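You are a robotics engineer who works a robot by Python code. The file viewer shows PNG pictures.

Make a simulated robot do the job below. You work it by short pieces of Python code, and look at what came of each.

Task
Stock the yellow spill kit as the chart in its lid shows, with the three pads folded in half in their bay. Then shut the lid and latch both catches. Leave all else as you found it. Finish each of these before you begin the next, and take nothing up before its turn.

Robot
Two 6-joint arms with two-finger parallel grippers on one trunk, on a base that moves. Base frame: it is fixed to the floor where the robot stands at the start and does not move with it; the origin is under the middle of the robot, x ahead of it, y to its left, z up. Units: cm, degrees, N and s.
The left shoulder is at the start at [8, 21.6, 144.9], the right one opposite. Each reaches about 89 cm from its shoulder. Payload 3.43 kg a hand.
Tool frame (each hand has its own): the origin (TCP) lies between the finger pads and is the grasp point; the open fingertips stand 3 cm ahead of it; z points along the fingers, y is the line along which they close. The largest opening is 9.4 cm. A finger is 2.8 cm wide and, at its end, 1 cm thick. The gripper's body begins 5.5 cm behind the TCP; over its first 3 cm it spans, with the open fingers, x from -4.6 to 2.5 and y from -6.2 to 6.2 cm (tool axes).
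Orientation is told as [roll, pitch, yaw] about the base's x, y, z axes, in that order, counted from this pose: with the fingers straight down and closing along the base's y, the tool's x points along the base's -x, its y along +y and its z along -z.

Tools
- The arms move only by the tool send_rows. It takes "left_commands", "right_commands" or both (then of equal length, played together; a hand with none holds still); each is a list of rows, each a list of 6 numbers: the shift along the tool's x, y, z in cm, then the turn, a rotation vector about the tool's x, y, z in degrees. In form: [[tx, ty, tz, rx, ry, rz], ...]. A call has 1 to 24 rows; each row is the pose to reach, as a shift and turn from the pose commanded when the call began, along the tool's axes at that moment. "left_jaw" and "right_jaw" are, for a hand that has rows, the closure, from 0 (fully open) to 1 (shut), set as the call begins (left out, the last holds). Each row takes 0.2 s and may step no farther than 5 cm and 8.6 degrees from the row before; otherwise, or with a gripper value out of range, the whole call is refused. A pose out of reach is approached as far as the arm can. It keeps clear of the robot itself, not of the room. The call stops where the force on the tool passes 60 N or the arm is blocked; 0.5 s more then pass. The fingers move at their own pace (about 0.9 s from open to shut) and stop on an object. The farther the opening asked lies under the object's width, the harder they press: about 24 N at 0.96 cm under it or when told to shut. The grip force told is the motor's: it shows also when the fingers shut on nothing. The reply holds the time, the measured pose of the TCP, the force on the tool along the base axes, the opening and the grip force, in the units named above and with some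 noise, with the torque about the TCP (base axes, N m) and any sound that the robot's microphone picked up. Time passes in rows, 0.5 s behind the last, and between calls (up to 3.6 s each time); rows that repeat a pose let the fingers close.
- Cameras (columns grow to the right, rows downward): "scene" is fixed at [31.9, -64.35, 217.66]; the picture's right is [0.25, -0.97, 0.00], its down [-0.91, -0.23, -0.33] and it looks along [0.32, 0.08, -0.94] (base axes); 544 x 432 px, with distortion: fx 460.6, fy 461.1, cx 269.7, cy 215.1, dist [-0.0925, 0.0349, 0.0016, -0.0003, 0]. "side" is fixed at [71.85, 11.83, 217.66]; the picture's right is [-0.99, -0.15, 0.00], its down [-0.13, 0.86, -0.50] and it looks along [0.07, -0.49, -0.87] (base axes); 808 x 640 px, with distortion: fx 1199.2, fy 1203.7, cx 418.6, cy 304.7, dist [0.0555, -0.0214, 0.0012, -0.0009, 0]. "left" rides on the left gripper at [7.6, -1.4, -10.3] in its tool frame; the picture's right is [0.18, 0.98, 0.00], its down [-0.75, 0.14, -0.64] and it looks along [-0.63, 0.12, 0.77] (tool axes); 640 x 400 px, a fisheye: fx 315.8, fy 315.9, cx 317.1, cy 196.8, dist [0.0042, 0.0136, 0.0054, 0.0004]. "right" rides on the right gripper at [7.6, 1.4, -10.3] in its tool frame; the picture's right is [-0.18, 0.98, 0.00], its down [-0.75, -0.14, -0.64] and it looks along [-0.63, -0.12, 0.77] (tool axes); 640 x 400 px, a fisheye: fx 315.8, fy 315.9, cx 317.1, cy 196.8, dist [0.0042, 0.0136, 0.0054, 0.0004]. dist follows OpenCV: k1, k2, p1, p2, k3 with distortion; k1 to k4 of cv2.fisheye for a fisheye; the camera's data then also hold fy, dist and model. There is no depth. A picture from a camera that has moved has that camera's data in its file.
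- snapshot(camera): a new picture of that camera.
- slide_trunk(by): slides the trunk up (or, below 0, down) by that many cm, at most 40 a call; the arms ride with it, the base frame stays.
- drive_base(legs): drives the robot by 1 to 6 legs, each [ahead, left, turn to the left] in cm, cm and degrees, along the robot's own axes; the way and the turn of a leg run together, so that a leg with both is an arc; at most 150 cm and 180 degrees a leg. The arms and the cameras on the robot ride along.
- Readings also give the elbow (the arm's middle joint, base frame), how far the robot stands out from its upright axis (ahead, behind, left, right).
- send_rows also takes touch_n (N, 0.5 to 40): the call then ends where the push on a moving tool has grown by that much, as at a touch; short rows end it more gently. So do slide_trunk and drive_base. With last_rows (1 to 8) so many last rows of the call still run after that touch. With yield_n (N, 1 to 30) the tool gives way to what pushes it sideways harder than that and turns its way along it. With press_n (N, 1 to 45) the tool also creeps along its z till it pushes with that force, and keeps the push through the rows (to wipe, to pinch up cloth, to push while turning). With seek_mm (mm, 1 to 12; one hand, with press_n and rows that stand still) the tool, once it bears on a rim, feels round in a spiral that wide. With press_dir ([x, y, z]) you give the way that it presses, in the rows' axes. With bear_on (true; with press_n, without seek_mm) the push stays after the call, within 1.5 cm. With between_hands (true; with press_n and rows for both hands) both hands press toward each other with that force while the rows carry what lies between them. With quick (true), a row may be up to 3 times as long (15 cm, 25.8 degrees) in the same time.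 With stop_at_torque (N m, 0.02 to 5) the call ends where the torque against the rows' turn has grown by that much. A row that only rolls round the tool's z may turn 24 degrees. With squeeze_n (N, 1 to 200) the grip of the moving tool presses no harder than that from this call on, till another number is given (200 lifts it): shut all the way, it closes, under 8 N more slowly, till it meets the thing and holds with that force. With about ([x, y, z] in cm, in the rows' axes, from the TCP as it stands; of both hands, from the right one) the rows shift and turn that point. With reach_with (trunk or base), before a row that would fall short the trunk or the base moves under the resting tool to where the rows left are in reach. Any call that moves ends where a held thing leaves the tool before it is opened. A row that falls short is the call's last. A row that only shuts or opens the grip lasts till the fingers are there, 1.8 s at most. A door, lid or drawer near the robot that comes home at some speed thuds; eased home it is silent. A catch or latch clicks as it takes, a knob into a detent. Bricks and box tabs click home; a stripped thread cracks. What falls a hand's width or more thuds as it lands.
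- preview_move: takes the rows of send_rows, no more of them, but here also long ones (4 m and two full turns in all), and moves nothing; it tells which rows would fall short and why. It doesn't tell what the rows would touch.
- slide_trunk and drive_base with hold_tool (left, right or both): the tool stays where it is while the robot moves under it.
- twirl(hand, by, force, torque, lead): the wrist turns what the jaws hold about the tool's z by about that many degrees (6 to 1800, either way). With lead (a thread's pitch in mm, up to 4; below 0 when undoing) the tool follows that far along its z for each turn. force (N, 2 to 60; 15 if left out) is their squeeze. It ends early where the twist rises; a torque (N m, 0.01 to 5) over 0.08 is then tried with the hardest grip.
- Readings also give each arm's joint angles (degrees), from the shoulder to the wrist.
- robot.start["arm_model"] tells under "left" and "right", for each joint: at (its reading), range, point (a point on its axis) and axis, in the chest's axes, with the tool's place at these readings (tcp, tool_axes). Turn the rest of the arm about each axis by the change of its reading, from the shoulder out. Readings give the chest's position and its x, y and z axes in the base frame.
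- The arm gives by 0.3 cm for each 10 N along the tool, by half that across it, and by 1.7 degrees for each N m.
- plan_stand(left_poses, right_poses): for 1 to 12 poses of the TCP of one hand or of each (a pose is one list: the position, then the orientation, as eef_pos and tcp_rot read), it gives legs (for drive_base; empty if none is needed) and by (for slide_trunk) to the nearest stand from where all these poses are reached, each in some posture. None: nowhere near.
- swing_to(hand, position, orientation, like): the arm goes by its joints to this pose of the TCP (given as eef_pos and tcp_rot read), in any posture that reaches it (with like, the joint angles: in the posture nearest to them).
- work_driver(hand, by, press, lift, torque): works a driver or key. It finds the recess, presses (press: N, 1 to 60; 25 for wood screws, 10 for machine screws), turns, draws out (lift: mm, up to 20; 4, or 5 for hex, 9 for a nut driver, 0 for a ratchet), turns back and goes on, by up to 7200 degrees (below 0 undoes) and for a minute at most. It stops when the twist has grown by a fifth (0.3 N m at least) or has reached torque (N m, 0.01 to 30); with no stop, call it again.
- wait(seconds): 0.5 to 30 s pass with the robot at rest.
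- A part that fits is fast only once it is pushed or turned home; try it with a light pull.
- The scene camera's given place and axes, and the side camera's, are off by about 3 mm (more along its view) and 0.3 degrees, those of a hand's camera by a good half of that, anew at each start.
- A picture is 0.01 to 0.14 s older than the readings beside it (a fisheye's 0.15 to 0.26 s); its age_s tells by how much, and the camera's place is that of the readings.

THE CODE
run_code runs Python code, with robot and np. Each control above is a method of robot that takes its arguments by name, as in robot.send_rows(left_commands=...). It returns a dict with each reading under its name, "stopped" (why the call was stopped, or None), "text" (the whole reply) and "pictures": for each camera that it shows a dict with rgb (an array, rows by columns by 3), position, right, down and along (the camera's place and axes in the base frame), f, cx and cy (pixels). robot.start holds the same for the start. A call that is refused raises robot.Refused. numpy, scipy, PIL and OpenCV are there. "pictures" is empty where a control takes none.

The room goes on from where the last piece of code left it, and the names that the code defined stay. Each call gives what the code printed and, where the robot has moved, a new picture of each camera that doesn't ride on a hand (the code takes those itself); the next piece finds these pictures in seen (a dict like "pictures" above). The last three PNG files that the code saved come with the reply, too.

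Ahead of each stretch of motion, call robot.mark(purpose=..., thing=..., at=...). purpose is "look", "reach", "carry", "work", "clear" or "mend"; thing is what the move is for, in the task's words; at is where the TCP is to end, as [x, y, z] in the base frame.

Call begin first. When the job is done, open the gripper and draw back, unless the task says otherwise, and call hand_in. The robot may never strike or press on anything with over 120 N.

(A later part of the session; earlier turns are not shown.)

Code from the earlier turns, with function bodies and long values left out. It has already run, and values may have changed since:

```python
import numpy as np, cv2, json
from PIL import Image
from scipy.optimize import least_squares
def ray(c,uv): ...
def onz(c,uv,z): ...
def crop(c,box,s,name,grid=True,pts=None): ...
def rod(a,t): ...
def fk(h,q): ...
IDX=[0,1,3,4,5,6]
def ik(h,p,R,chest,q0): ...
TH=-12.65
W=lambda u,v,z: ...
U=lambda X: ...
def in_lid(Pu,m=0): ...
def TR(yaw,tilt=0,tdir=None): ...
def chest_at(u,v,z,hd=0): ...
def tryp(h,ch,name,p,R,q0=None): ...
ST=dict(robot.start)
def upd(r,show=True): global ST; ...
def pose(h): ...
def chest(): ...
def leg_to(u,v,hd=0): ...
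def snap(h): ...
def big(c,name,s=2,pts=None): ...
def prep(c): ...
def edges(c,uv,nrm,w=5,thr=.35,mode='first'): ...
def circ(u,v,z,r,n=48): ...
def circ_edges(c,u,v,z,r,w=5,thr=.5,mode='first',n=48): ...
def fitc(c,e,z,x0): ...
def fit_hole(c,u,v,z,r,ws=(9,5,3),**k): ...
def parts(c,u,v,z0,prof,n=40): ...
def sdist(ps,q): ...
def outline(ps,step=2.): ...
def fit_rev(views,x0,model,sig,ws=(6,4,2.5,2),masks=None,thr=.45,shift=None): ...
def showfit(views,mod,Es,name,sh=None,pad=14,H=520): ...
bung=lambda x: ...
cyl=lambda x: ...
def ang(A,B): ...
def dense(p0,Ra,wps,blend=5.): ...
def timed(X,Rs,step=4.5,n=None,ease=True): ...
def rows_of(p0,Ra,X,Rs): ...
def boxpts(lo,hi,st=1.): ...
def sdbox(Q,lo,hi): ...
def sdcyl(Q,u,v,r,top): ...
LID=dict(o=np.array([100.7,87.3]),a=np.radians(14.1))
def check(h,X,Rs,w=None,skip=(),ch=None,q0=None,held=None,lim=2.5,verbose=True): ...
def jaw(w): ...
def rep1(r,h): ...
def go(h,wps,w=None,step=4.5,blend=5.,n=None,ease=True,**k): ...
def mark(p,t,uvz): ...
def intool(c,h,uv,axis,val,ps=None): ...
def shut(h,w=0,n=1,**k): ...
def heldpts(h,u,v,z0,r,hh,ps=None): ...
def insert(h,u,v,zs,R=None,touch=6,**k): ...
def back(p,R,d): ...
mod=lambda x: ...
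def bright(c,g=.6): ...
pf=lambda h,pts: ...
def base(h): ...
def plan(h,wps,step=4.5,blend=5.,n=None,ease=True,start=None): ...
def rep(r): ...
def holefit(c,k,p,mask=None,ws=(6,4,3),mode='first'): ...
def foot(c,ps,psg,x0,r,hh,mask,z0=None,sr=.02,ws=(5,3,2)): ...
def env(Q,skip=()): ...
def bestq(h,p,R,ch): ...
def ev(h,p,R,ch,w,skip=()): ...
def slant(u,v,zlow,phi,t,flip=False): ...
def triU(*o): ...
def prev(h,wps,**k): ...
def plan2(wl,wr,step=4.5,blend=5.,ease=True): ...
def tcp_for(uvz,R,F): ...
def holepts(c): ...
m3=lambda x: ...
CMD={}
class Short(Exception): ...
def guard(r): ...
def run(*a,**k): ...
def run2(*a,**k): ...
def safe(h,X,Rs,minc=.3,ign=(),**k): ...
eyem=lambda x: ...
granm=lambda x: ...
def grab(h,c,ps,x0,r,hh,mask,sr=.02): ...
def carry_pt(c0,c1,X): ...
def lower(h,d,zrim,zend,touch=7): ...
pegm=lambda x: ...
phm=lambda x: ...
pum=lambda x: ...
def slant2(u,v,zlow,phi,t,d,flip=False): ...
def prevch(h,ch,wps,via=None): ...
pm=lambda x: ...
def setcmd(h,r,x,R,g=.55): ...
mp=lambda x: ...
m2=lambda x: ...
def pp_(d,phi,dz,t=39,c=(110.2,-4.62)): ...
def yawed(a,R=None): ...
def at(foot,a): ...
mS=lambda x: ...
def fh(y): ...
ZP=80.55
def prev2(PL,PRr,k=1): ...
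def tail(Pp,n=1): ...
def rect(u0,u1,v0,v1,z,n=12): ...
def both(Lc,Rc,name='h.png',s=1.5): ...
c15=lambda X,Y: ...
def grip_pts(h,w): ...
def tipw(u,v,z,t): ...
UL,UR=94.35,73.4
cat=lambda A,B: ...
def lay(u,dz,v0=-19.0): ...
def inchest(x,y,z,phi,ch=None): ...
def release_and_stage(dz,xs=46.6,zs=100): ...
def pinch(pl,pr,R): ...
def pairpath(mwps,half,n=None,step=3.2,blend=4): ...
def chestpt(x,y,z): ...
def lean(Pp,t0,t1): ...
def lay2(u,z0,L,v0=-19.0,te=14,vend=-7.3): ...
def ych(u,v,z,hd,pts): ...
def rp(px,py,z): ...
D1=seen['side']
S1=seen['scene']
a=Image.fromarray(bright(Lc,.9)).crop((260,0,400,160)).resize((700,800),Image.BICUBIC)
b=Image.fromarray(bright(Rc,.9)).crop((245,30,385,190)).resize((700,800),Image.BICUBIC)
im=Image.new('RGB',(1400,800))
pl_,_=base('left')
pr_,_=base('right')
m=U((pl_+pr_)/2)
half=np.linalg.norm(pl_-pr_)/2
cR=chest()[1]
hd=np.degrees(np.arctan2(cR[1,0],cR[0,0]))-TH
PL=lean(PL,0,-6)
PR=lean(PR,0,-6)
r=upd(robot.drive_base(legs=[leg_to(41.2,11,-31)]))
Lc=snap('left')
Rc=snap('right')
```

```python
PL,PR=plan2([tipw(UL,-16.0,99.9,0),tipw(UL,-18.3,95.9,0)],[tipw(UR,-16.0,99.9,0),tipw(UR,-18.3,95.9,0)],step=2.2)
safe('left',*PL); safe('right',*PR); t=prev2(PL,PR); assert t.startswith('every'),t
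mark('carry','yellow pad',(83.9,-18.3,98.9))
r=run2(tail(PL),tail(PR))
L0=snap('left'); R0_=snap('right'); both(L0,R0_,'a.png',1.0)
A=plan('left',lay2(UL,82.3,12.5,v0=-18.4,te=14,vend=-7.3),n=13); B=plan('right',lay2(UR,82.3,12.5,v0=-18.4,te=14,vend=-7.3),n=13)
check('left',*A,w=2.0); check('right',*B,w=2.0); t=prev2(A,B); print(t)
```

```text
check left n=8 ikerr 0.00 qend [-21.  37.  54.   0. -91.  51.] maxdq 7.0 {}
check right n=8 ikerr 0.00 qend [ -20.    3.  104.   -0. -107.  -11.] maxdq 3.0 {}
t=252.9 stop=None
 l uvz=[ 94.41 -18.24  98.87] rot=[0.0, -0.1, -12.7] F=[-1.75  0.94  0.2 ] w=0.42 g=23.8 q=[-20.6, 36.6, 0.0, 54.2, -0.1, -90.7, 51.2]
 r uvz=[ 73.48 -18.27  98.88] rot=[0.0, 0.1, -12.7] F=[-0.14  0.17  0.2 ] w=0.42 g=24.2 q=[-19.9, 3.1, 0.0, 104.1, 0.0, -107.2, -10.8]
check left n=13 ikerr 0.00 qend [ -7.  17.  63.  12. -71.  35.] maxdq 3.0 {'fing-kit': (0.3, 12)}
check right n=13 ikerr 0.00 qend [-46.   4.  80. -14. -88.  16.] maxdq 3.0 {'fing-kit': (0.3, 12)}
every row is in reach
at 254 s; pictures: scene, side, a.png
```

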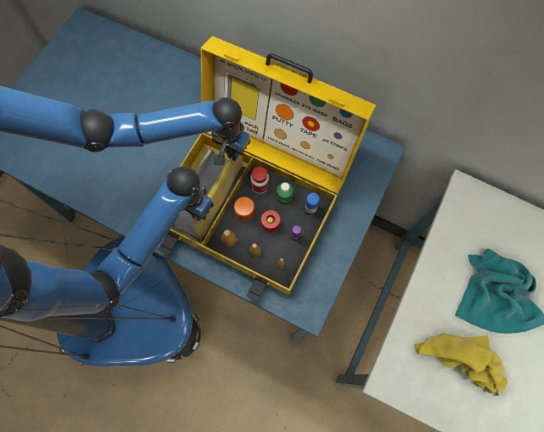

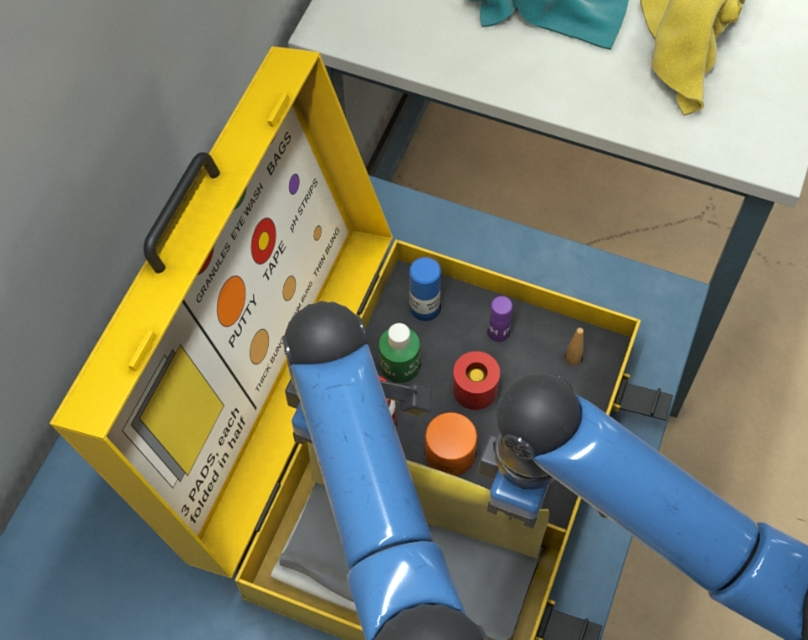

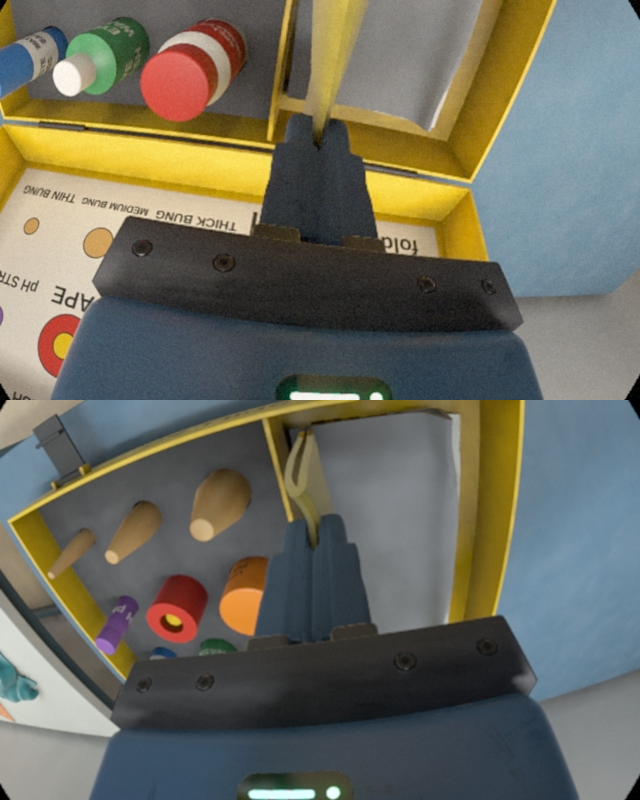

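```python
A=plan('left',lay2(UL,82.3,12.5,v0=-18.4,te=14,vend=-7.4),n=13); B=plan('right',lay2(UR,82.3,12.5,v0=-18.4,te=14,vend=-7.4),n=13)
safe('left',*A,w=2.0); safe('right',*B,w=2.0); assert prev2(A,B).startswith('every')
mark('work','yellow pad',(83.9,-6.7,86.8))
r=run2(tail(A),tail(B))
Lc=snap('left'); Rc=snap('right'); both(Lc,Rc)
```

```text
check left n=13 ikerr 0.00 qend [ -7.  17.  63.  12. -71.  35.] maxdq 3.0 {'fing-kit': (0.4, 12)}
check right n=13 ikerr 0.00 qend [-46.   4.  80. -14. -88.  16.] maxdq 3.0 {'fing-kit': (0.4, 12)}
t=256.9 stop=None
 l uvz=[94.4  -6.71 86.76] rot=[-14.0, 0.1, -12.5] F=[-1.89  0.19  1.8 ] w=0.42 g=23.9 q=[-7.2, 17.1, 0.0, 62.6, 11.7, -71.4, 35.2]
 r uvz=[73.39 -6.62 86.75] rot=[-14.0, -0.1, -12.5] F=[-1.01 -0.53  1.4 ] w=0.4 g=24.0 q=[-45.7, 4.2, 0.0, 79.8, -13.6, -87.5, 15.7]
at 257 s; pictures: scene, side, h.png
```

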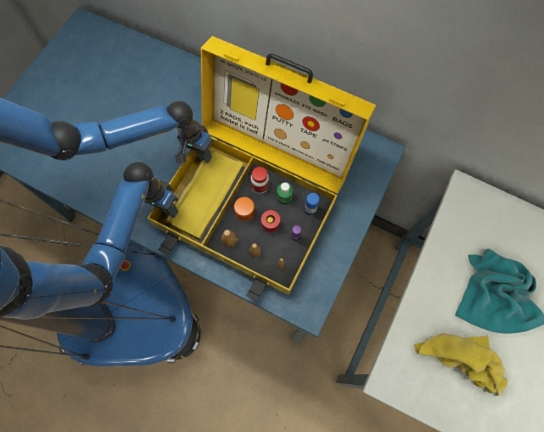

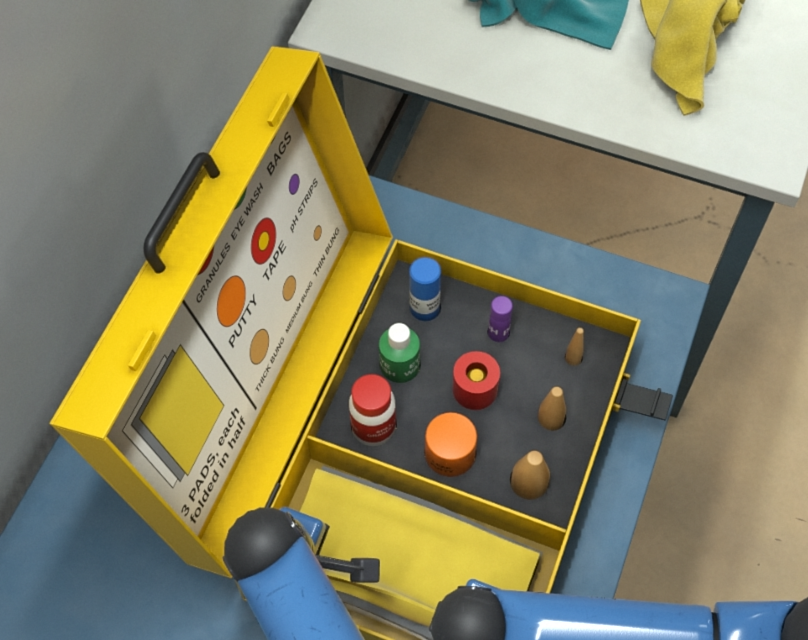

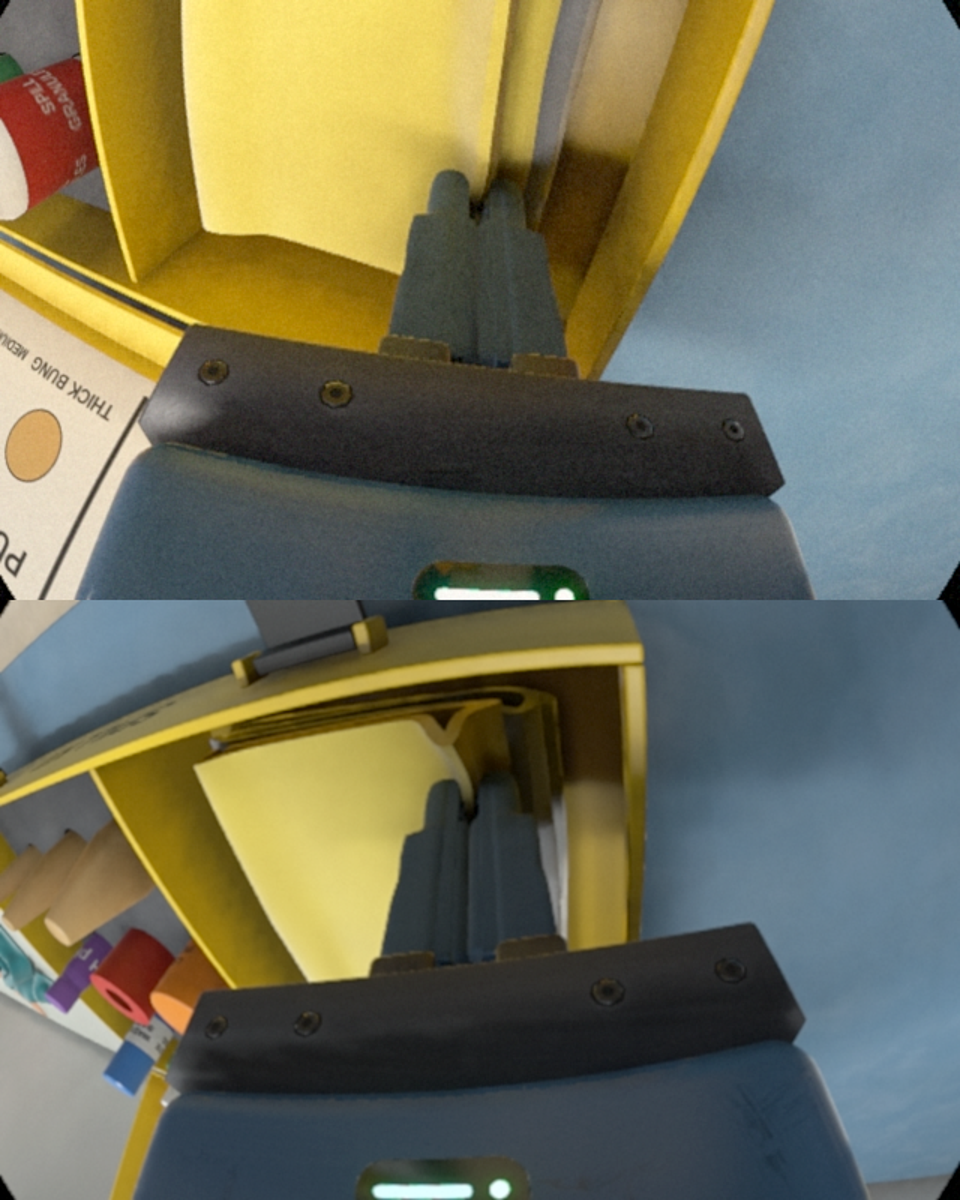

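```python
a=crop(D1,(110,80,310,390),4,'a.png'); b=crop(S1,(215,35,355,125),8,'b.png'); 
c1=crop(D1,(600,360,690,440),8,'c.png')
```

```text
at 257 s; pictures: a.png, b.png, c.png
```

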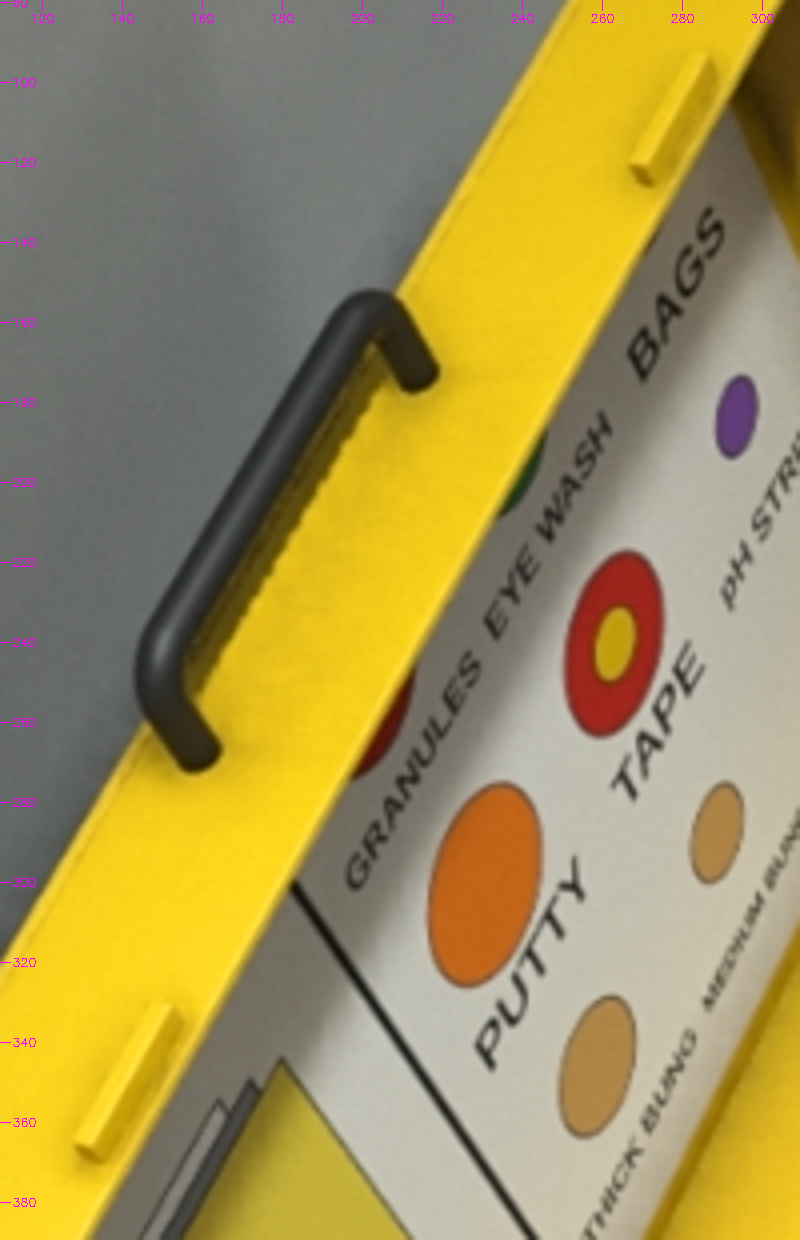

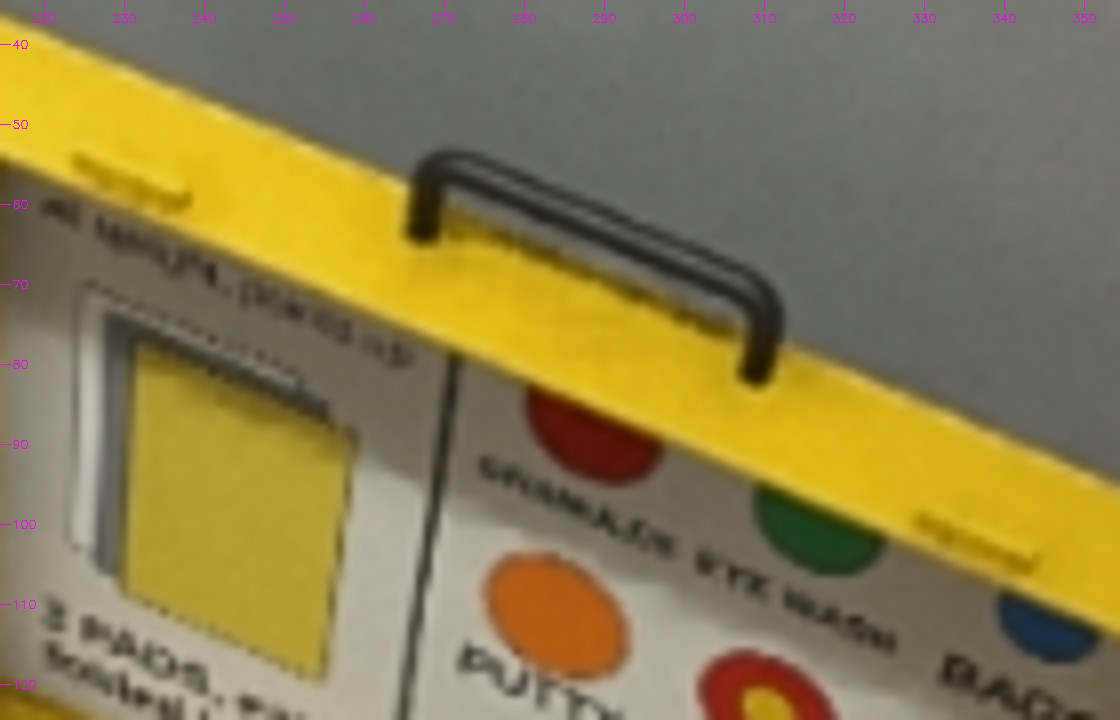

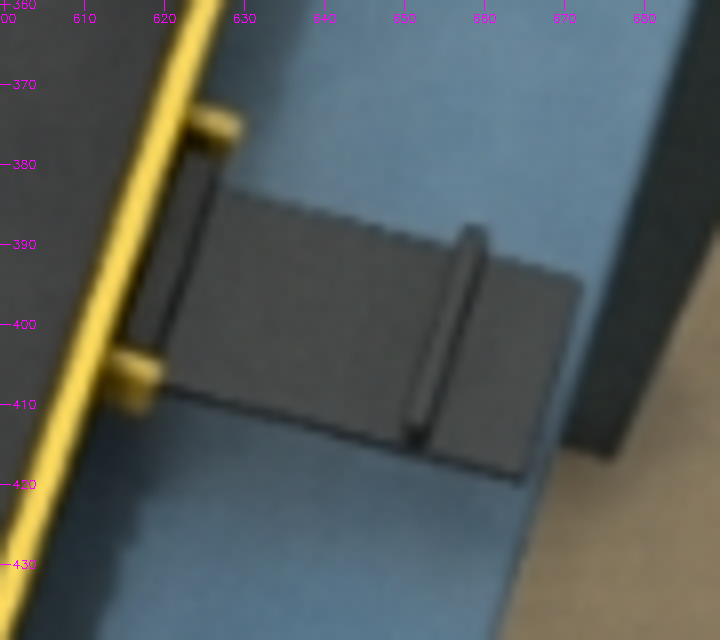

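```python
def linev(obs,x0):
    # line along v at (u,z): obs = [(cam,px)]
    def f(x):
        o=[]
        for C,px in obs:
            d=U(ray(C,px)); p=U(C['position']); n=np.array([d[2],-d[0]]); n/=np.linalg.norm(n); o.append(n@(x-p[[0,2]]))
        return o
    s=least_squares(f,x0); return np.round(s.x,2),np.round(s.fun,2)
print('bar',linev([(D1,(190,168.5)),(D1,(160,220)),(S1,(277,57.2)),(S1,(302,66.6))],[113,122]))
print('postL',triU((D1,(158.5,267)),(S1,(267,63.3))),'postR',triU((D1,(213.5,172)),(S1,(308.5,81))))
print('keepL',triU((D1,(131,364.5)),(S1,(223.6,54))),triU((D1,(151,331.5)),(S1,(237.5,58.5))))
print('keepR',triU((D1,(269.5,120.5)),(S1,(329,99))),triU((D1,(286,93.5)),(S1,(343.5,104))))
print('lid corners',triU((D1,(107,438)),(S1,(214,53.5))),triU((D1,(51,423.5)),(S1,(211.5,37))))
crop(R0_,(15,0,115,100),8,'a.png'); crop(S1,(235,268,285,308),16,'b.png'); crop(S1,(145,220,195,260),16,'c.png');
```

```text
bar (array([113.11, 122.84]), array([ 0.02, -0.01, -0.11,  0.11]))
postL (array([112.93, -20.36, 118.58]), [0.13, 0.13]) postR (array([112.85, -32.36, 118.64]), [0.1, 0.1])
keepL (array([109.67,  -9.47, 120.  ]), [0.02, 0.02]) (array([109.87, -13.31, 119.84]), [0.21, 0.21])
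keepR (array([109.66, -39.49, 119.84]), [0.02, 0.02]) (array([109.64, -43.29, 120.05]), [0.17, 0.17])
lid corners (array([111.41,  -4.33, 114.39]), [0.79, 0.79]) (array([114.72,  -2.56, 117.53]), [0.06, 0.06])
at 257 s; pictures: a.png, b.png, c.png
```

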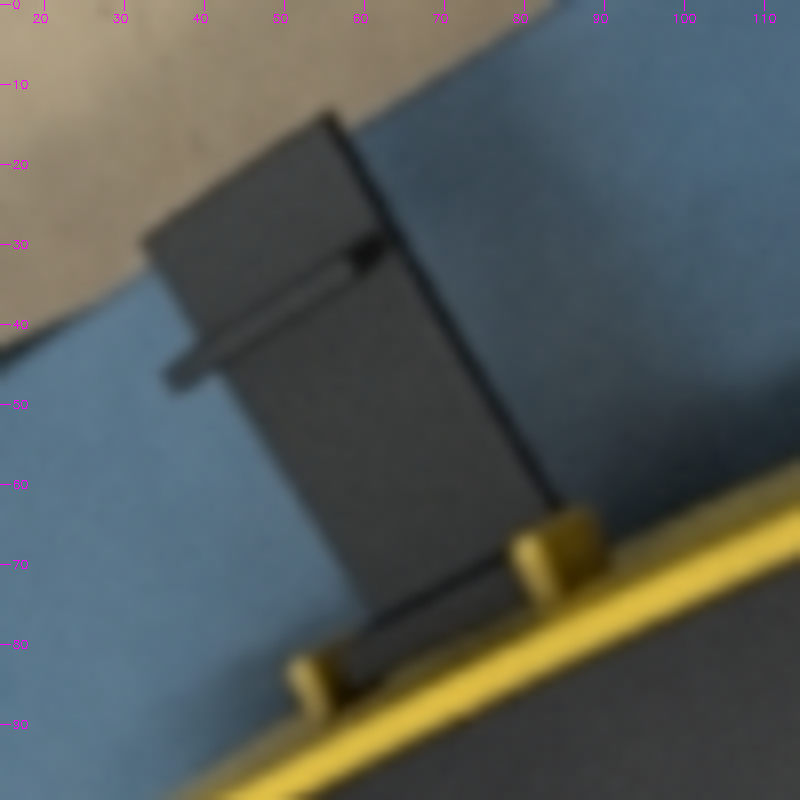

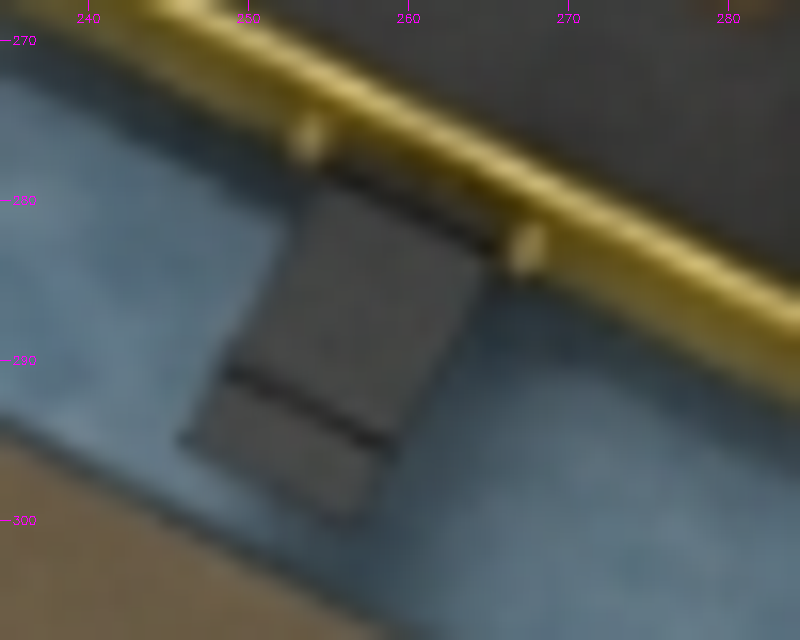

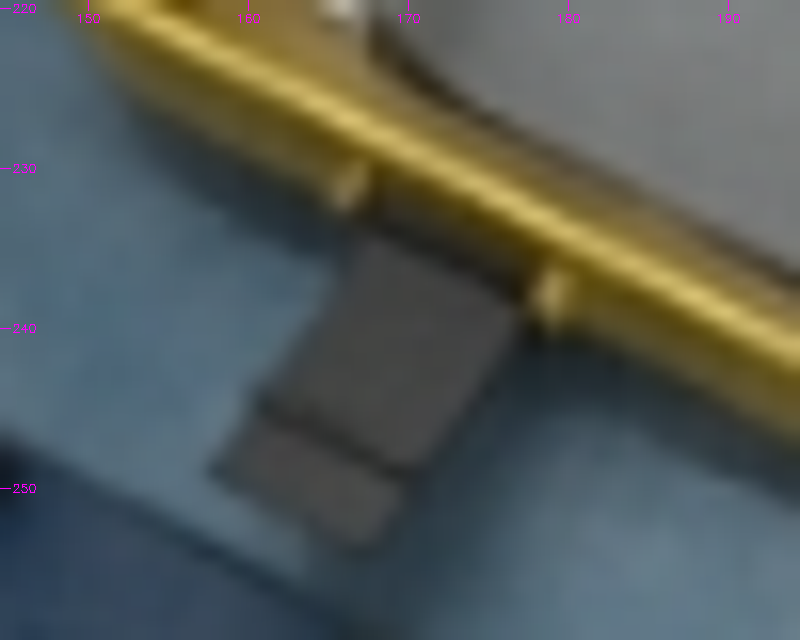

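```python
sdir=np.array([np.sin(LID['a']),np.cos(LID['a'])])
for C,px in [(D1,(190,168.5)),(D1,(160,220)),(S1,(277,57.2)),(S1,(302,66.6))]:
    d=U(ray(C,px)); p=U(C['position']); n=np.array([d[2],-d[0]]); b0=np.array([112.89,118.6]); print('h',round(-(n@(b0-p[[0,2]]))/(n@sdir),2))
print('tip left corner',triU((D1,(664.5,418.5)),(S1,(245.5,294.5)),(R0_,(55,13))),triU((D1,(664.5,418.5)),(S1,(245.5,294.5))))
print('tip right corner',triU((D1,(672.3,394.5)),(S1,(256.3,299.8)),(R0_,(31.5,29.7))),triU((D1,(672.3,394.5)),(S1,(256.3,299.8))))
print('rib top right',triU((D1,(658.6,387.7)),(R0_,(35,47))),'rib top left',triU((D1,(651.3,412.3)),(R0_,(58,32))))
print('lug R',triU((D1,(626.5,374.5)),(S1,(267,282.5)),(R0_,(52.5,85))),'lug L',triU((D1,(616.5,405.2)),(S1,(253.3,275.7)),(R0_,(80.5,70))))
print('left catch tips',U(onz(S1,(157,248.5),84.3)),U(onz(S1,(167,254),84.3)),'right',U(onz(S1,(245.5,294.5),84.3)),U(onz(S1,(256.3,299.8),84.3)))
```

```text
h 3.2
h 3.16
h 3.32
h 3.62
tip left corner (array([ 61.41, -39.38,  84.77]), [0.04, 0.4, 0.43]) (array([ 61.61, -39.44,  84.84]), [0.19, 0.19])
tip right corner (array([ 61.44, -42.86,  84.86]), [0.08, 0.43, 0.36]) (array([ 61.62, -42.91,  84.82]), [0.25, 0.25])
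rib top right (array([ 63.  , -42.78,  85.37]), [0.2, 0.2]) rib top left (array([ 62.95, -39.36,  85.23]), [0.19, 0.19])
lug R (array([ 67.34, -43.39,  84.91]), [0.02, 0.38, 0.37]) lug L (array([ 67.31, -38.92,  85.  ]), [0.01, 0.36, 0.36])
left catch tips [61.88 -9.24 84.3 ] [ 61.8  -12.82  84.3 ] right [ 61.86 -39.43  84.3 ] [ 61.93 -42.92  84.3 ]
at 257 s; pictures: none, as the robot has not moved
```

```python
HG=np.array([100.3,87.6]); SB,DB=36.2,4.25; A0=104.1; VH=-26.3
def bar(al):
    a=np.radians(al); return HG+SB*np.array([-np.cos(a),np.sin(a)])+DB*np.array([np.sin(a),np.cos(a)])
def lidpose(al,t0,t1,yaw=90,deep=1.5,back=0):
    t=t1+(t0-t1)*al/A0; R=TR(yaw,t,0); b=bar(al); return W(b[0],VH,b[1])-(deep+back)*R[:,2],R
print(bar(A0),bar(0))
def chain(h,ch,poses,q0):
    qs=[];es=[];P=[]
    for p,R in poses:
        q0,e,pts=ik(h,p,R,ch,q0); qs.append(q0[IDX]); es.append(e); P.append(pts)
    return np.array(qs),np.array(es),np.array(P)
als=np.linspace(A0,0,14)
for nm,ch in [('now',chest()),('b',chest_at(30,-10,149.5,-10)),('c',chest_at(28,-26,149.5,0)),('d',chest_at(30,-15,149.5,0)),('e',chest_at(28,-26,140,0))]:
  for h,yaw in [('right',90),('left',-90)]:
    for t0,t1 in [(15,65),(25,70)]:
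        qs,es,P=chain(h,ch,[lidpose(a,t0,t1,yaw) for a in als],np.array([0,60,0,60,0,-80,-60 if h=='right' else 60.]))
        print(nm,h,t0,t1,'e',round(es.max(),2),'maxdq',np.abs(np.diff(qs,axis=0)).max().round(),np.round(qs[0]),np.round(qs[7]),np.round(qs[-1]))
```

```text
[113.24 121.67] [64.1  91.85]
now right 15 65 e 26.44 maxdq 126.0 [ -19.   78.   12.    3.  -71. -102.] [   5.   71.    2.   36.  -94. -146.] [  27.  -26.  102.   61.  -54. -172.]
now right 25 70 e 26.47 maxdq 129.0 [ -18.   77.   12.    6.  -65. -104.] [  12.   65.    2.   54.  -92. -167.] [  27.  -26.  102.   64.  -53. -172.]
now left 15 65 e 9.5 maxdq 10.0 [-16.  78.  12. -11. -76. -42.] [-54.  73.   2. -44. -94.   6.] [-75.  42.  12. -60. -81.  38.]
now left 25 70 e 9.44 maxdq 10.0 [-18.  77.  12. -19. -73. -38.] [-56.  71.   2. -51. -95.  11.] [-76.  41.  12. -63. -83.  39.]
b right 15 65 e 28.18 maxdq 68.0 [-15.  78.  12.  -1. -68. -85.] [-26.  75.   2. -18. -91. -63.] [ -54.   10.    2. -132.  -84.   80.]
b right 25 70 e 28.2 maxdq 65.0 [-15.  77.  12.  -2. -62. -84.] [-35.  71.   2. -38. -87. -40.] [ -53.   10.    2. -134.  -86.   81.]
b left 15 65 e 16.6 maxdq 13.0 [-19.  78.  12.  -7. -68. -61.] [-51.  72.   2. -44. -92. -11.] [-78.  36.   2. -76. -80.  49.]
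b left 25 70 e 16.37 maxdq 12.0 [-20.  77.  12. -13. -62. -58.] [-54.  68.   2. -54. -91.  -1.] [-78.  35.   2. -79. -82.  51.]
c right 15 65 e 22.89 maxdq 23.0 [-16.  78.  12.  -4. -67. -73.] [-42.  72.   2. -39. -91. -27.] [-75.  24.   2. -92. -83.  61.]
c right 25 70 e 22.8 maxdq 22.0 [-17.  77.  12.  -8. -61. -71.] [-47.  67.   2. -53. -90. -11.] [-75.  23.   2. -95. -85.  63.]
c left 15 65 e 22.59 maxdq 22.0 [-17.  78.  12.  -4. -67. -73.] [-43.  72.   2. -39. -91. -27.] [-75.  25.   2. -92. -82.  60.]
c left 25 70 e 22.5 maxdq 21.0 [-18.  77.  13.  -8. -61. -71.] [-48.  67.   2. -54. -90. -11.] [-75.  24.   2. -94. -85.  63.]
d right 15 65 e 28.62 maxdq 41.0 [ -8.  78.  12.  -2. -73. -81.] [-29.  72.   2. -31. -95. -43.] [ -71.   12.    2. -103.  -88.   75.]
d right 25 70 e 0.0 maxdq 32.0 [ -9.  67.  34.  -4. -77. -81.] [-23.  -5. 137. -17. -86. -73.] [-62. -31.  95. -82. -57.  18.]
d left 15 65 e 17.48 maxdq 15.0 [-25.  78.  12.  -6. -65. -64.] [-55.  72.   2. -42. -89. -16.] [-82.  34.   2. -81. -79.  50.]
d left 25 70 e 17.35 maxdq 14.0 [-26.  77.  12. -11. -59. -61.] [-58.  69.   2. -54. -88.  -5.] [-82.  33.   2. -85. -81.  53.]
e right 15 65 e 26.0 maxdq 21.0 [-16.  86.  12.  -4. -75. -74.] [ -40.   84.    2.  -32. -102.  -39.] [-75.  29.   2. -89. -95.  55.]
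e right 25 70 e 25.84 maxdq 21.0 [-17.  85.  12.  -7. -70. -72.] [ -44.   81.    2.  -43. -100.  -28.] [-75.  28.   2. -93. -97.  58.]
e left 15 65 e 25.66 maxdq 21.0 [-17.  86.  13.  -4. -75. -73.] [ -40.   84.    2.  -32. -102.  -39.] [-75.  30.   2. -89. -95.  54.]
e left 25 70 e 25.51 maxdq 20.0 [-18.  85.  12.  -8. -69. -72.] [ -44.   81.    2.  -43. -100.  -28.] [-75.  29.   2. -92. -96.  57.]
at 257 s; pictures: none, as the robot has not moved
```

```python
def chain(h,ch,poses,q0):
    qs=[];es=[];P=[]; q0=np.array(q0,float)
    for p,R in poses:
        q0=q0.copy(); q0[3]=max(q0[3],35)
        q0,e,pts=ik(h,p,R,ch,q0); qs.append(q0[IDX]); es.append(e); P.append(pts)
    return np.array(qs),np.array(es),np.array(P)
for nm,ch in [('now',chest()),('now145',chest_at(41.2,11,145,-31)),('b',chest_at(34,-10,149.5,-10)),('c',chest_at(33,-26,149.5,0)),('d',chest_at(31,-8,149.5,0)),('e',chest_at(33,-26,140,0)),('f',chest_at(31,-5,140,0))]:
  for h,yaw in [('right',90)]:
    for t0,t1 in [(15,50),(25,50),(25,65)]:
        qs,es,P=chain(h,ch,[lidpose(a,t0,t1,yaw) for a in als],np.array([0,60,0,60,0,-80,-60 if h=='right' else 60.]))
        print(nm,h,t0,t1,'e',np.round(es[[0,1]],1),round(es[2:].max(),2),'maxdq',np.abs(np.diff(qs,axis=0)).max().round(),np.round(qs[0]),np.round(qs[7]),np.round(qs[-1]))
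```

```text
now right 15 50 e [2.9 0. ] 0.0 maxdq 28.0 [ -19.   78.   12.    3.  -71. -102.] [  -4.    9.  129.   15. -107. -108.] [  25.  -26.  105.   49.  -57. -165.]
now right 25 50 e [0.4 0. ] 0.0 maxdq 44.0 [ -18.   77.   12.    6.  -65. -104.] [  -3.    7.  130.   17. -101. -109.] [  25.  -26.  105.   49.  -57. -165.]
now right 25 65 e [0.4 0. ] 2.92 maxdq 45.0 [ -18.   77.   12.    6.  -65. -104.] [  -1.    1.  132.   21.  -91. -111.] [  27.  -26.  102.   61.  -54. -172.]
now145 right 15 50 e [2.7 0. ] 1.41 maxdq 28.0 [ -19.   82.   12.    3.  -74. -102.] [  -5.   15.  132.   16. -115. -105.] [  24.  -28.  115.   45.  -62. -158.]
now145 right 25 50 e [0.2 0. ] 0.0 maxdq 45.0 [ -19.   81.   12.    6.  -69. -103.] [  -4.   12.  134.   18. -110. -106.] [  24.  -28.  115.   45.  -62. -158.]
now145 right 25 65 e [0.2 0. ] 1.51 maxdq 46.0 [ -19.   81.   12.    6.  -69. -103.] [  -2.    7.  136.   21.  -99. -107.] [  29.  -29.  109.   63.  -59. -172.]
b right 15 50 e [1.2 0. ] 0.07 maxdq 41.0 [-15.  79.  12.  -1. -74. -85.] [ -22.    4.  136.   -7. -107.  -82.] [-45. -36. 111. -44. -39. -29.]
b right 25 50 e [0. 0.] 0.0 maxdq 28.0 [-15.  65.  39.  -2. -79. -85.] [ -23.    1.  137.   -8. -100.  -81.] [-45. -36. 111. -44. -39. -29.]
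b right 25 65 e [0. 0.] 0.0 maxdq 29.0 [-15.  65.  39.  -2. -79. -85.] [-24.  -5. 139. -10. -88. -80.] [-56. -36. 101. -80. -42.  11.]
c right 15 50 e [1.3 0. ] 0.09 maxdq 39.0 [-18.  79.  12.  -5. -74. -72.] [ -39.   10.  129.  -22. -109.  -63.] [-74. -20. 102. -50. -72.  -4.]
c right 25 50 e [0. 0.] 0.0 maxdq 28.0 [-19.  66.  36.  -8. -79. -71.] [ -41.    7.  130.  -25. -104.  -62.] [-74. -20. 102. -50. -72.  -4.]
c right 25 65 e [0. 0.] 0.0 maxdq 29.0 [-19.  66.  36.  -8. -79. -71.] [-44.   2. 131. -30. -95. -60.] [-81. -18.  91. -68. -75.  12.]
d right 15 50 e [0.4 0. ] 0.36 maxdq 46.0 [ -3.  79.  12.  -1. -75. -87.] [  -7.    2.  138.   -4. -107.  -86.] [-21. -40. 112. -35. -29. -44.]
d right 25 50 e [0. 0.] 0.0 maxdq 24.0 [ -3.  62.  46.  -1. -83. -87.] [  -7.   -1.  140.   -4. -100.  -85.] [-21. -40. 112. -35. -29. -44.]
d right 25 65 e [0. 0.] 0.0 maxdq 31.0 [ -3.  62.  46.  -1. -83. -87.] [ -8.  -7. 141.  -6. -88. -85.] [-32. -40. 102. -88. -29.  13.]
e right 15 50 e [1.1 0. ] 4.27 maxdq 39.0 [-18.  86.  12.  -4. -82. -72.] [ -40.   17.  135.  -26. -115.  -69.] [-74. -21. 120. -48. -83. -17.]
e right 25 50 e [0. 0.] 2.48 maxdq 25.0 [-19.  73.  40.  -8. -89. -73.] [ -41.   17.  136.  -28. -115.  -70.] [-74. -21. 120. -48. -83. -17.]
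e right 25 65 e [0. 0.] 0.77 maxdq 27.0 [-19.  73.  40.  -8. -89. -73.] [ -44.   15.  138.  -33. -112.  -70.] [-81. -22. 112. -65. -82.  -3.]
f right 15 50 e [0.2 0. ] 4.81 maxdq 47.0 [ -0.  87.  12.  -0. -84. -90.] [  -1.   10.  146.   -0. -115.  -90.] [ -2. -45. 131.  -2. -36. -87.]
f right 25 50 e [0. 0.] 4.15 maxdq 26.0 [ -0.  69.  49.  -0. -93. -90.] [  -1.   10.  147.   -0. -115.  -90.] [ -2. -45. 131.  -2. -36. -87.]
f right 25 65 e [0. 0.] 4.25 maxdq 30.0 [ -0.  69.  49.  -0. -93. -90.] [  -1.   10.  147.   -0. -112.  -90.] [ -3. -48. 123. -14. -10. -75.]
at 257 s; pictures: none, as the robot has not moved
```

```python
CH=np.array([67.1,84.6]); VCL,VCR=-11.1,-41.15
def cpose(u,v,z,t,yaw=0):
    R=TR(yaw,t); return W(u,v,z)-(3*R[:,2]-1.4*R[:,0]),R
def carc(v,t,yaw=0,r=4.7):
    pts=[(58.5,83.0),(60.8,83.0)]+[(CH[0]-r*np.cos(b),CH[1]+r*np.sin(b)) for b in np.radians([-15,0,15,30,45,60,75,86])]
    return [cpose(u,v,z,t,yaw) for u,z in pts]
tow=lambda ps:[(tuple(U(p)),R) for p,R in ps]
for nm,ch in [('now',chest()),('g',chest_at(34,2,149.5,-15)),('h',chest_at(30,-2,149.5,0)),('i',chest_at(36,2,149.5,-25))]:
    print(nm)
    for t0,t1 in [(20,52),(28,52)]:
        ps=[lidpose(a,t0,t1) for a in als]; qs,es,P=chain('right',ch,ps,[0,60,0,60,0,-80,-60])
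        print('  lid',t0,t1,np.round(es[[0,1]],1),round(es[2:].max(),2),np.abs(np.diff(qs,axis=0)).max().round(),np.round(qs[0]),np.round(qs[-1]))
    for v in (VCL,VCR):
      for t in (55,):
        ps=carc(v,t); qs,es,P=chain('right',ch,ps,[0,-20,0,100,0,-30,0])
        print('  catch',v,t,round(es.max(),2),np.abs(np.diff(qs,axis=0)).max().round(),np.round(qs[0]),np.round(qs[2]),np.round(qs[-1]))
    for yaw in (-25,-45):
        ps=carc(VCL,55,yaw); qs,es,P=chain('left',ch,ps,[-30,-10,0,100,0,-30,0])
        print('  Lcatch',yaw,round(es.max(),2),np.abs(np.diff(qs,axis=0)).max().round(),np.round(qs[0]),np.round(qs[2]),np.round(qs[-1]))
```

```text
now
  lid 20 52 [1.7 0. ] 0.0 37.0 [ -18.   78.   12.    4.  -68. -103.] [  26.  -26.  104.   52.  -57. -168.]
  lid 28 52 [0. 0.] 0.0 36.0 [ -18.   72.   24.    6.  -68. -104.] [  26.  -26.  104.   52.  -57. -168.]
  catch -11.1 55 0.24 53.0 [-38. -39.  88.  44.   9. -40.] [-33. -35.  88.  40.   2. -39.] [ -34.  -35.  101.  164.   11. -163.]
  catch -41.15 55 0.0 4.0 [  57.   -0.   63.   59.  -73. -112.] [  49.   -0.   63.   61.  -67. -107.] [ 41.  -3.  79.  58. -67. -92.]
  Lcatch -25 0.0 4.0 [-93.   7.  54. -55. -80. 119.] [-87.   3.  60. -57. -77. 114.] [-80.  -5.  81. -57. -78.  99.]
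  Lcatch -45 0.0 4.0 [-92.  -5.  68. -62. -66. 107.] [-85.  -8.  72. -63. -60. 103.] [-75. -15.  90. -58. -58.  87.]
g
  lid 20 52 [1.3 0. ] 0.0 40.0 [-11.  78.  12.   2. -68. -95.] [  12.  -35.  109.   42.  -32. -144.]
  lid 28 52 [0. 0.] 0.0 32.0 [-10.  68.  31.   2. -71. -95.] [  12.  -35.  109.   42.  -32. -144.]
  catch -11.1 55 0.0 12.0 [-92. -29.  85. 115.  62. -67.] [-72. -27.  85. 110.  47. -77.] [ -58.  -29.   99.  121.   40. -100.]
  catch -41.15 55 0.0 6.0 [  68.  -15.   77.   60.  -69. -111.] [  58.  -14.   77.   63.  -61. -105.] [ 47. -16.  91.  58. -59. -88.]
  Lcatch -25 0.0 5.0 [-92.  -9.  72. -61. -68. 109.] [-82. -11.  74. -63. -61. 104.] [-72. -16.  90. -58. -58.  87.]
  Lcatch -45 0.0 7.0 [-85. -19.  80. -68. -46.  98.] [-71. -19.  81. -69. -36.  91.] [-58. -23.  95. -50. -31.  62.]
h
  lid 20 52 [0. 0.] 0.0 39.0 [  2.  74.  22.   1. -76. -92.] [  17.  -39.  110.   34.  -25. -133.]
  lid 28 52 [0. 0.] 0.0 24.0 [  2.  61.  46.   1. -79. -92.] [  17.  -39.  110.   34.  -25. -133.]
  catch -11.1 55 0.0 10.0 [-88. -26.  84. -60. -71. 116.] [-70. -25.  84. -66. -58. 107.] [-55. -28.  98. -60. -51.  87.]
  catch -41.15 55 0.0 7.0 [  88.  -19.   80.   59.  -73. -114.] [  76.  -19.   80.   63.  -63. -107.] [ 64. -21.  94.  59. -59. -90.]
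  Lcatch -25 0.0 6.0 [-84. -12.  75. -66. -50.  99.] [-74. -12.  75. -66. -42.  93.] [-64. -14.  89. -53. -41.  71.]
  Lcatch -45 0.0 12.0 [-69. -19.  80. -68. -21.  81.] [-58. -17.  79. -53. -13.  60.] [-48. -18.  92.  -9. -19.  10.]
i
  lid 20 52 [2.8 0. ] 0.0 28.0 [-21.  78.  12.   2. -65. -95.] [  -2.  -32.  108.   37.  -31. -137.]
  lid 28 52 [0.9 0. ] 0.0 42.0 [-21.  77.  12.   2. -60. -95.] [  -2.  -32.  108.   37.  -31. -137.]
  catch -11.1 55 0.0 10.0 [-91. -28.  85. 112.  54. -72.] [-75. -26.  85. 109.  41. -81.] [ -63.  -26.   98.  123.   37. -106.]
  catch -41.15 55 0.0 6.0 [  53.  -15.   77.   62.  -65. -108.] [  43.  -13.   76.   64.  -57. -102.] [ 33. -15.  90.  58. -55. -85.]
  Lcatch -25 0.0 5.0 [-95. -10.  73. -56. -79. 115.] [-86. -13.  76. -59. -72. 111.] [-75. -19.  93. -58. -69.  95.]
  Lcatch -45 0.0 7.0 [-93. -20.  80. -64. -61. 107.] [-80. -22.  83. -67. -50. 101.] [-64. -28.  98. -59. -42.  80.]
at 257 s; pictures: none, as the robot has not moved
```

```python
for u in (2,8,14):
  for zt in (149.5,138):
    for t,yaw in [(50,0),(50,10),(60,10)]:
        ch=chest_at(u,-26.1,zt,0)
        ps=carc(VCR,t,yaw); qs,es,P=chain('right',ch,ps,[0,0,0,90,0,-30,0])
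        print(u,zt,t,yaw,round(es.max(),2),np.abs(np.diff(qs,axis=0)).max().round(),np.round(qs[0]),np.round(qs[2]),np.round(qs[-1]))
crop(S1,(0,200,544,432),2,'a.png');
```

```text
2 149.5 50 0 0.0 4.0 [-12.  -1.  68. -30. -19.  36.] [-11.   5.  61. -27. -18.  33.] [-10.   7.  70. -16. -28.  20.]
2 149.5 50 10 0.0 4.0 [ -6.  -2.  68.  10. -17. -12.] [ -5.   5.  61.  12. -16. -15.] [ -5.   7.  70.   9. -27. -11.]
2 149.5 60 10 0.0 42.0 [  -6.   -2.   60.  109.   -4. -111.] [  -5.    5.   53.  111.   -5. -113.] [ -5.   6.  65.  24. -12. -26.]
2 138 50 0 0.0 4.0 [-12.  -8.  96. -15. -40.  19.] [-11.  -2.  91. -13. -40.  17.] [-10.   4.  94. -10. -50.  13.]
2 138 50 10 0.0 4.0 [ -6.  -8.  97.   5. -39.  -6.] [ -5.  -2.  91.   6. -39.  -7.] [ -5.   4.  94.   5. -49.  -7.]
2 138 60 10 0.0 4.0 [ -6. -10.  92.  10. -22. -11.] [ -5.  -4.  87.  11. -23. -12.] [ -5.   1.  92.   9. -33. -10.]
8 149.5 50 0 0.0 4.0 [-15. -11.  77. -35. -21.  43.] [-13.  -5.  72. -30. -21.  37.] [-12.  -2.  81. -18. -31.  23.]
8 149.5 50 10 0.0 4.0 [ -8. -11.  77.   6. -16.  -8.] [ -7.  -5.  73.   9. -18. -11.] [ -6.  -3.  82.   7. -29.  -9.]
8 149.5 60 10 0.0 41.0 [ -7. -11.  69. -58.   3.  57.] [ -6.  -5.  65. -87.   3.  86.] [  -5.   -4.   76. -162.   13.  160.]
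8 138 50 0 0.0 3.0 [-15. -17. 104. -19. -40.  25.] [-13. -11. 100. -16. -41.  21.] [-12.  -5. 105. -11. -51.  15.]
8 138 50 10 0.0 4.0 [ -8. -18. 105.   3. -37.  -4.] [ -7. -11. 100.   4. -39.  -5.] [ -6.  -5. 105.   4. -50.  -6.]
8 138 60 10 0.0 3.0 [ -7. -20. 100.   6. -20.  -7.] [ -6. -14.  96.   8. -22. -10.] [ -5.  -9. 102.   7. -34.  -8.]
14 149.5 50 0 0.0 5.0 [-20. -19.  83. -44. -22.  56.] [-17. -14.  80. -36. -22.  45.] [-14. -12.  90. -21. -31.  28.]
14 149.5 50 10 0.0 4.0 [-10. -20.  84.  -1. -14.   1.] [ -8. -14.  81.   4. -17.  -5.] [ -7. -12.  91.   5. -29.  -6.]
14 149.5 60 10 0.1 75.0 [-10. -19.  76.   4.   3.  -3.] [ -8. -14.  73. -57.   2.  56.] [  -7.  -13.   85. -164.   12.  163.]
14 138 50 0 0.0 4.0 [-20. -26. 110. -25. -39.  33.] [-17. -20. 107. -20. -40.  26.] [-14. -14. 113. -14. -51.  18.]
14 138 50 10 0.0 4.0 [-10. -27. 111.  -0. -34.   0.] [ -8. -21. 108.   2. -37.  -3.] [ -7. -15. 114.   3. -49.  -4.]
14 138 60 10 0.0 4.0 [-10. -28. 105.  -1. -17.   1.] [ -8. -23. 103.   5. -20.  -5.] [ -7. -18. 110.   5. -32.  -6.]
at 257 s; pictures: a.png
```

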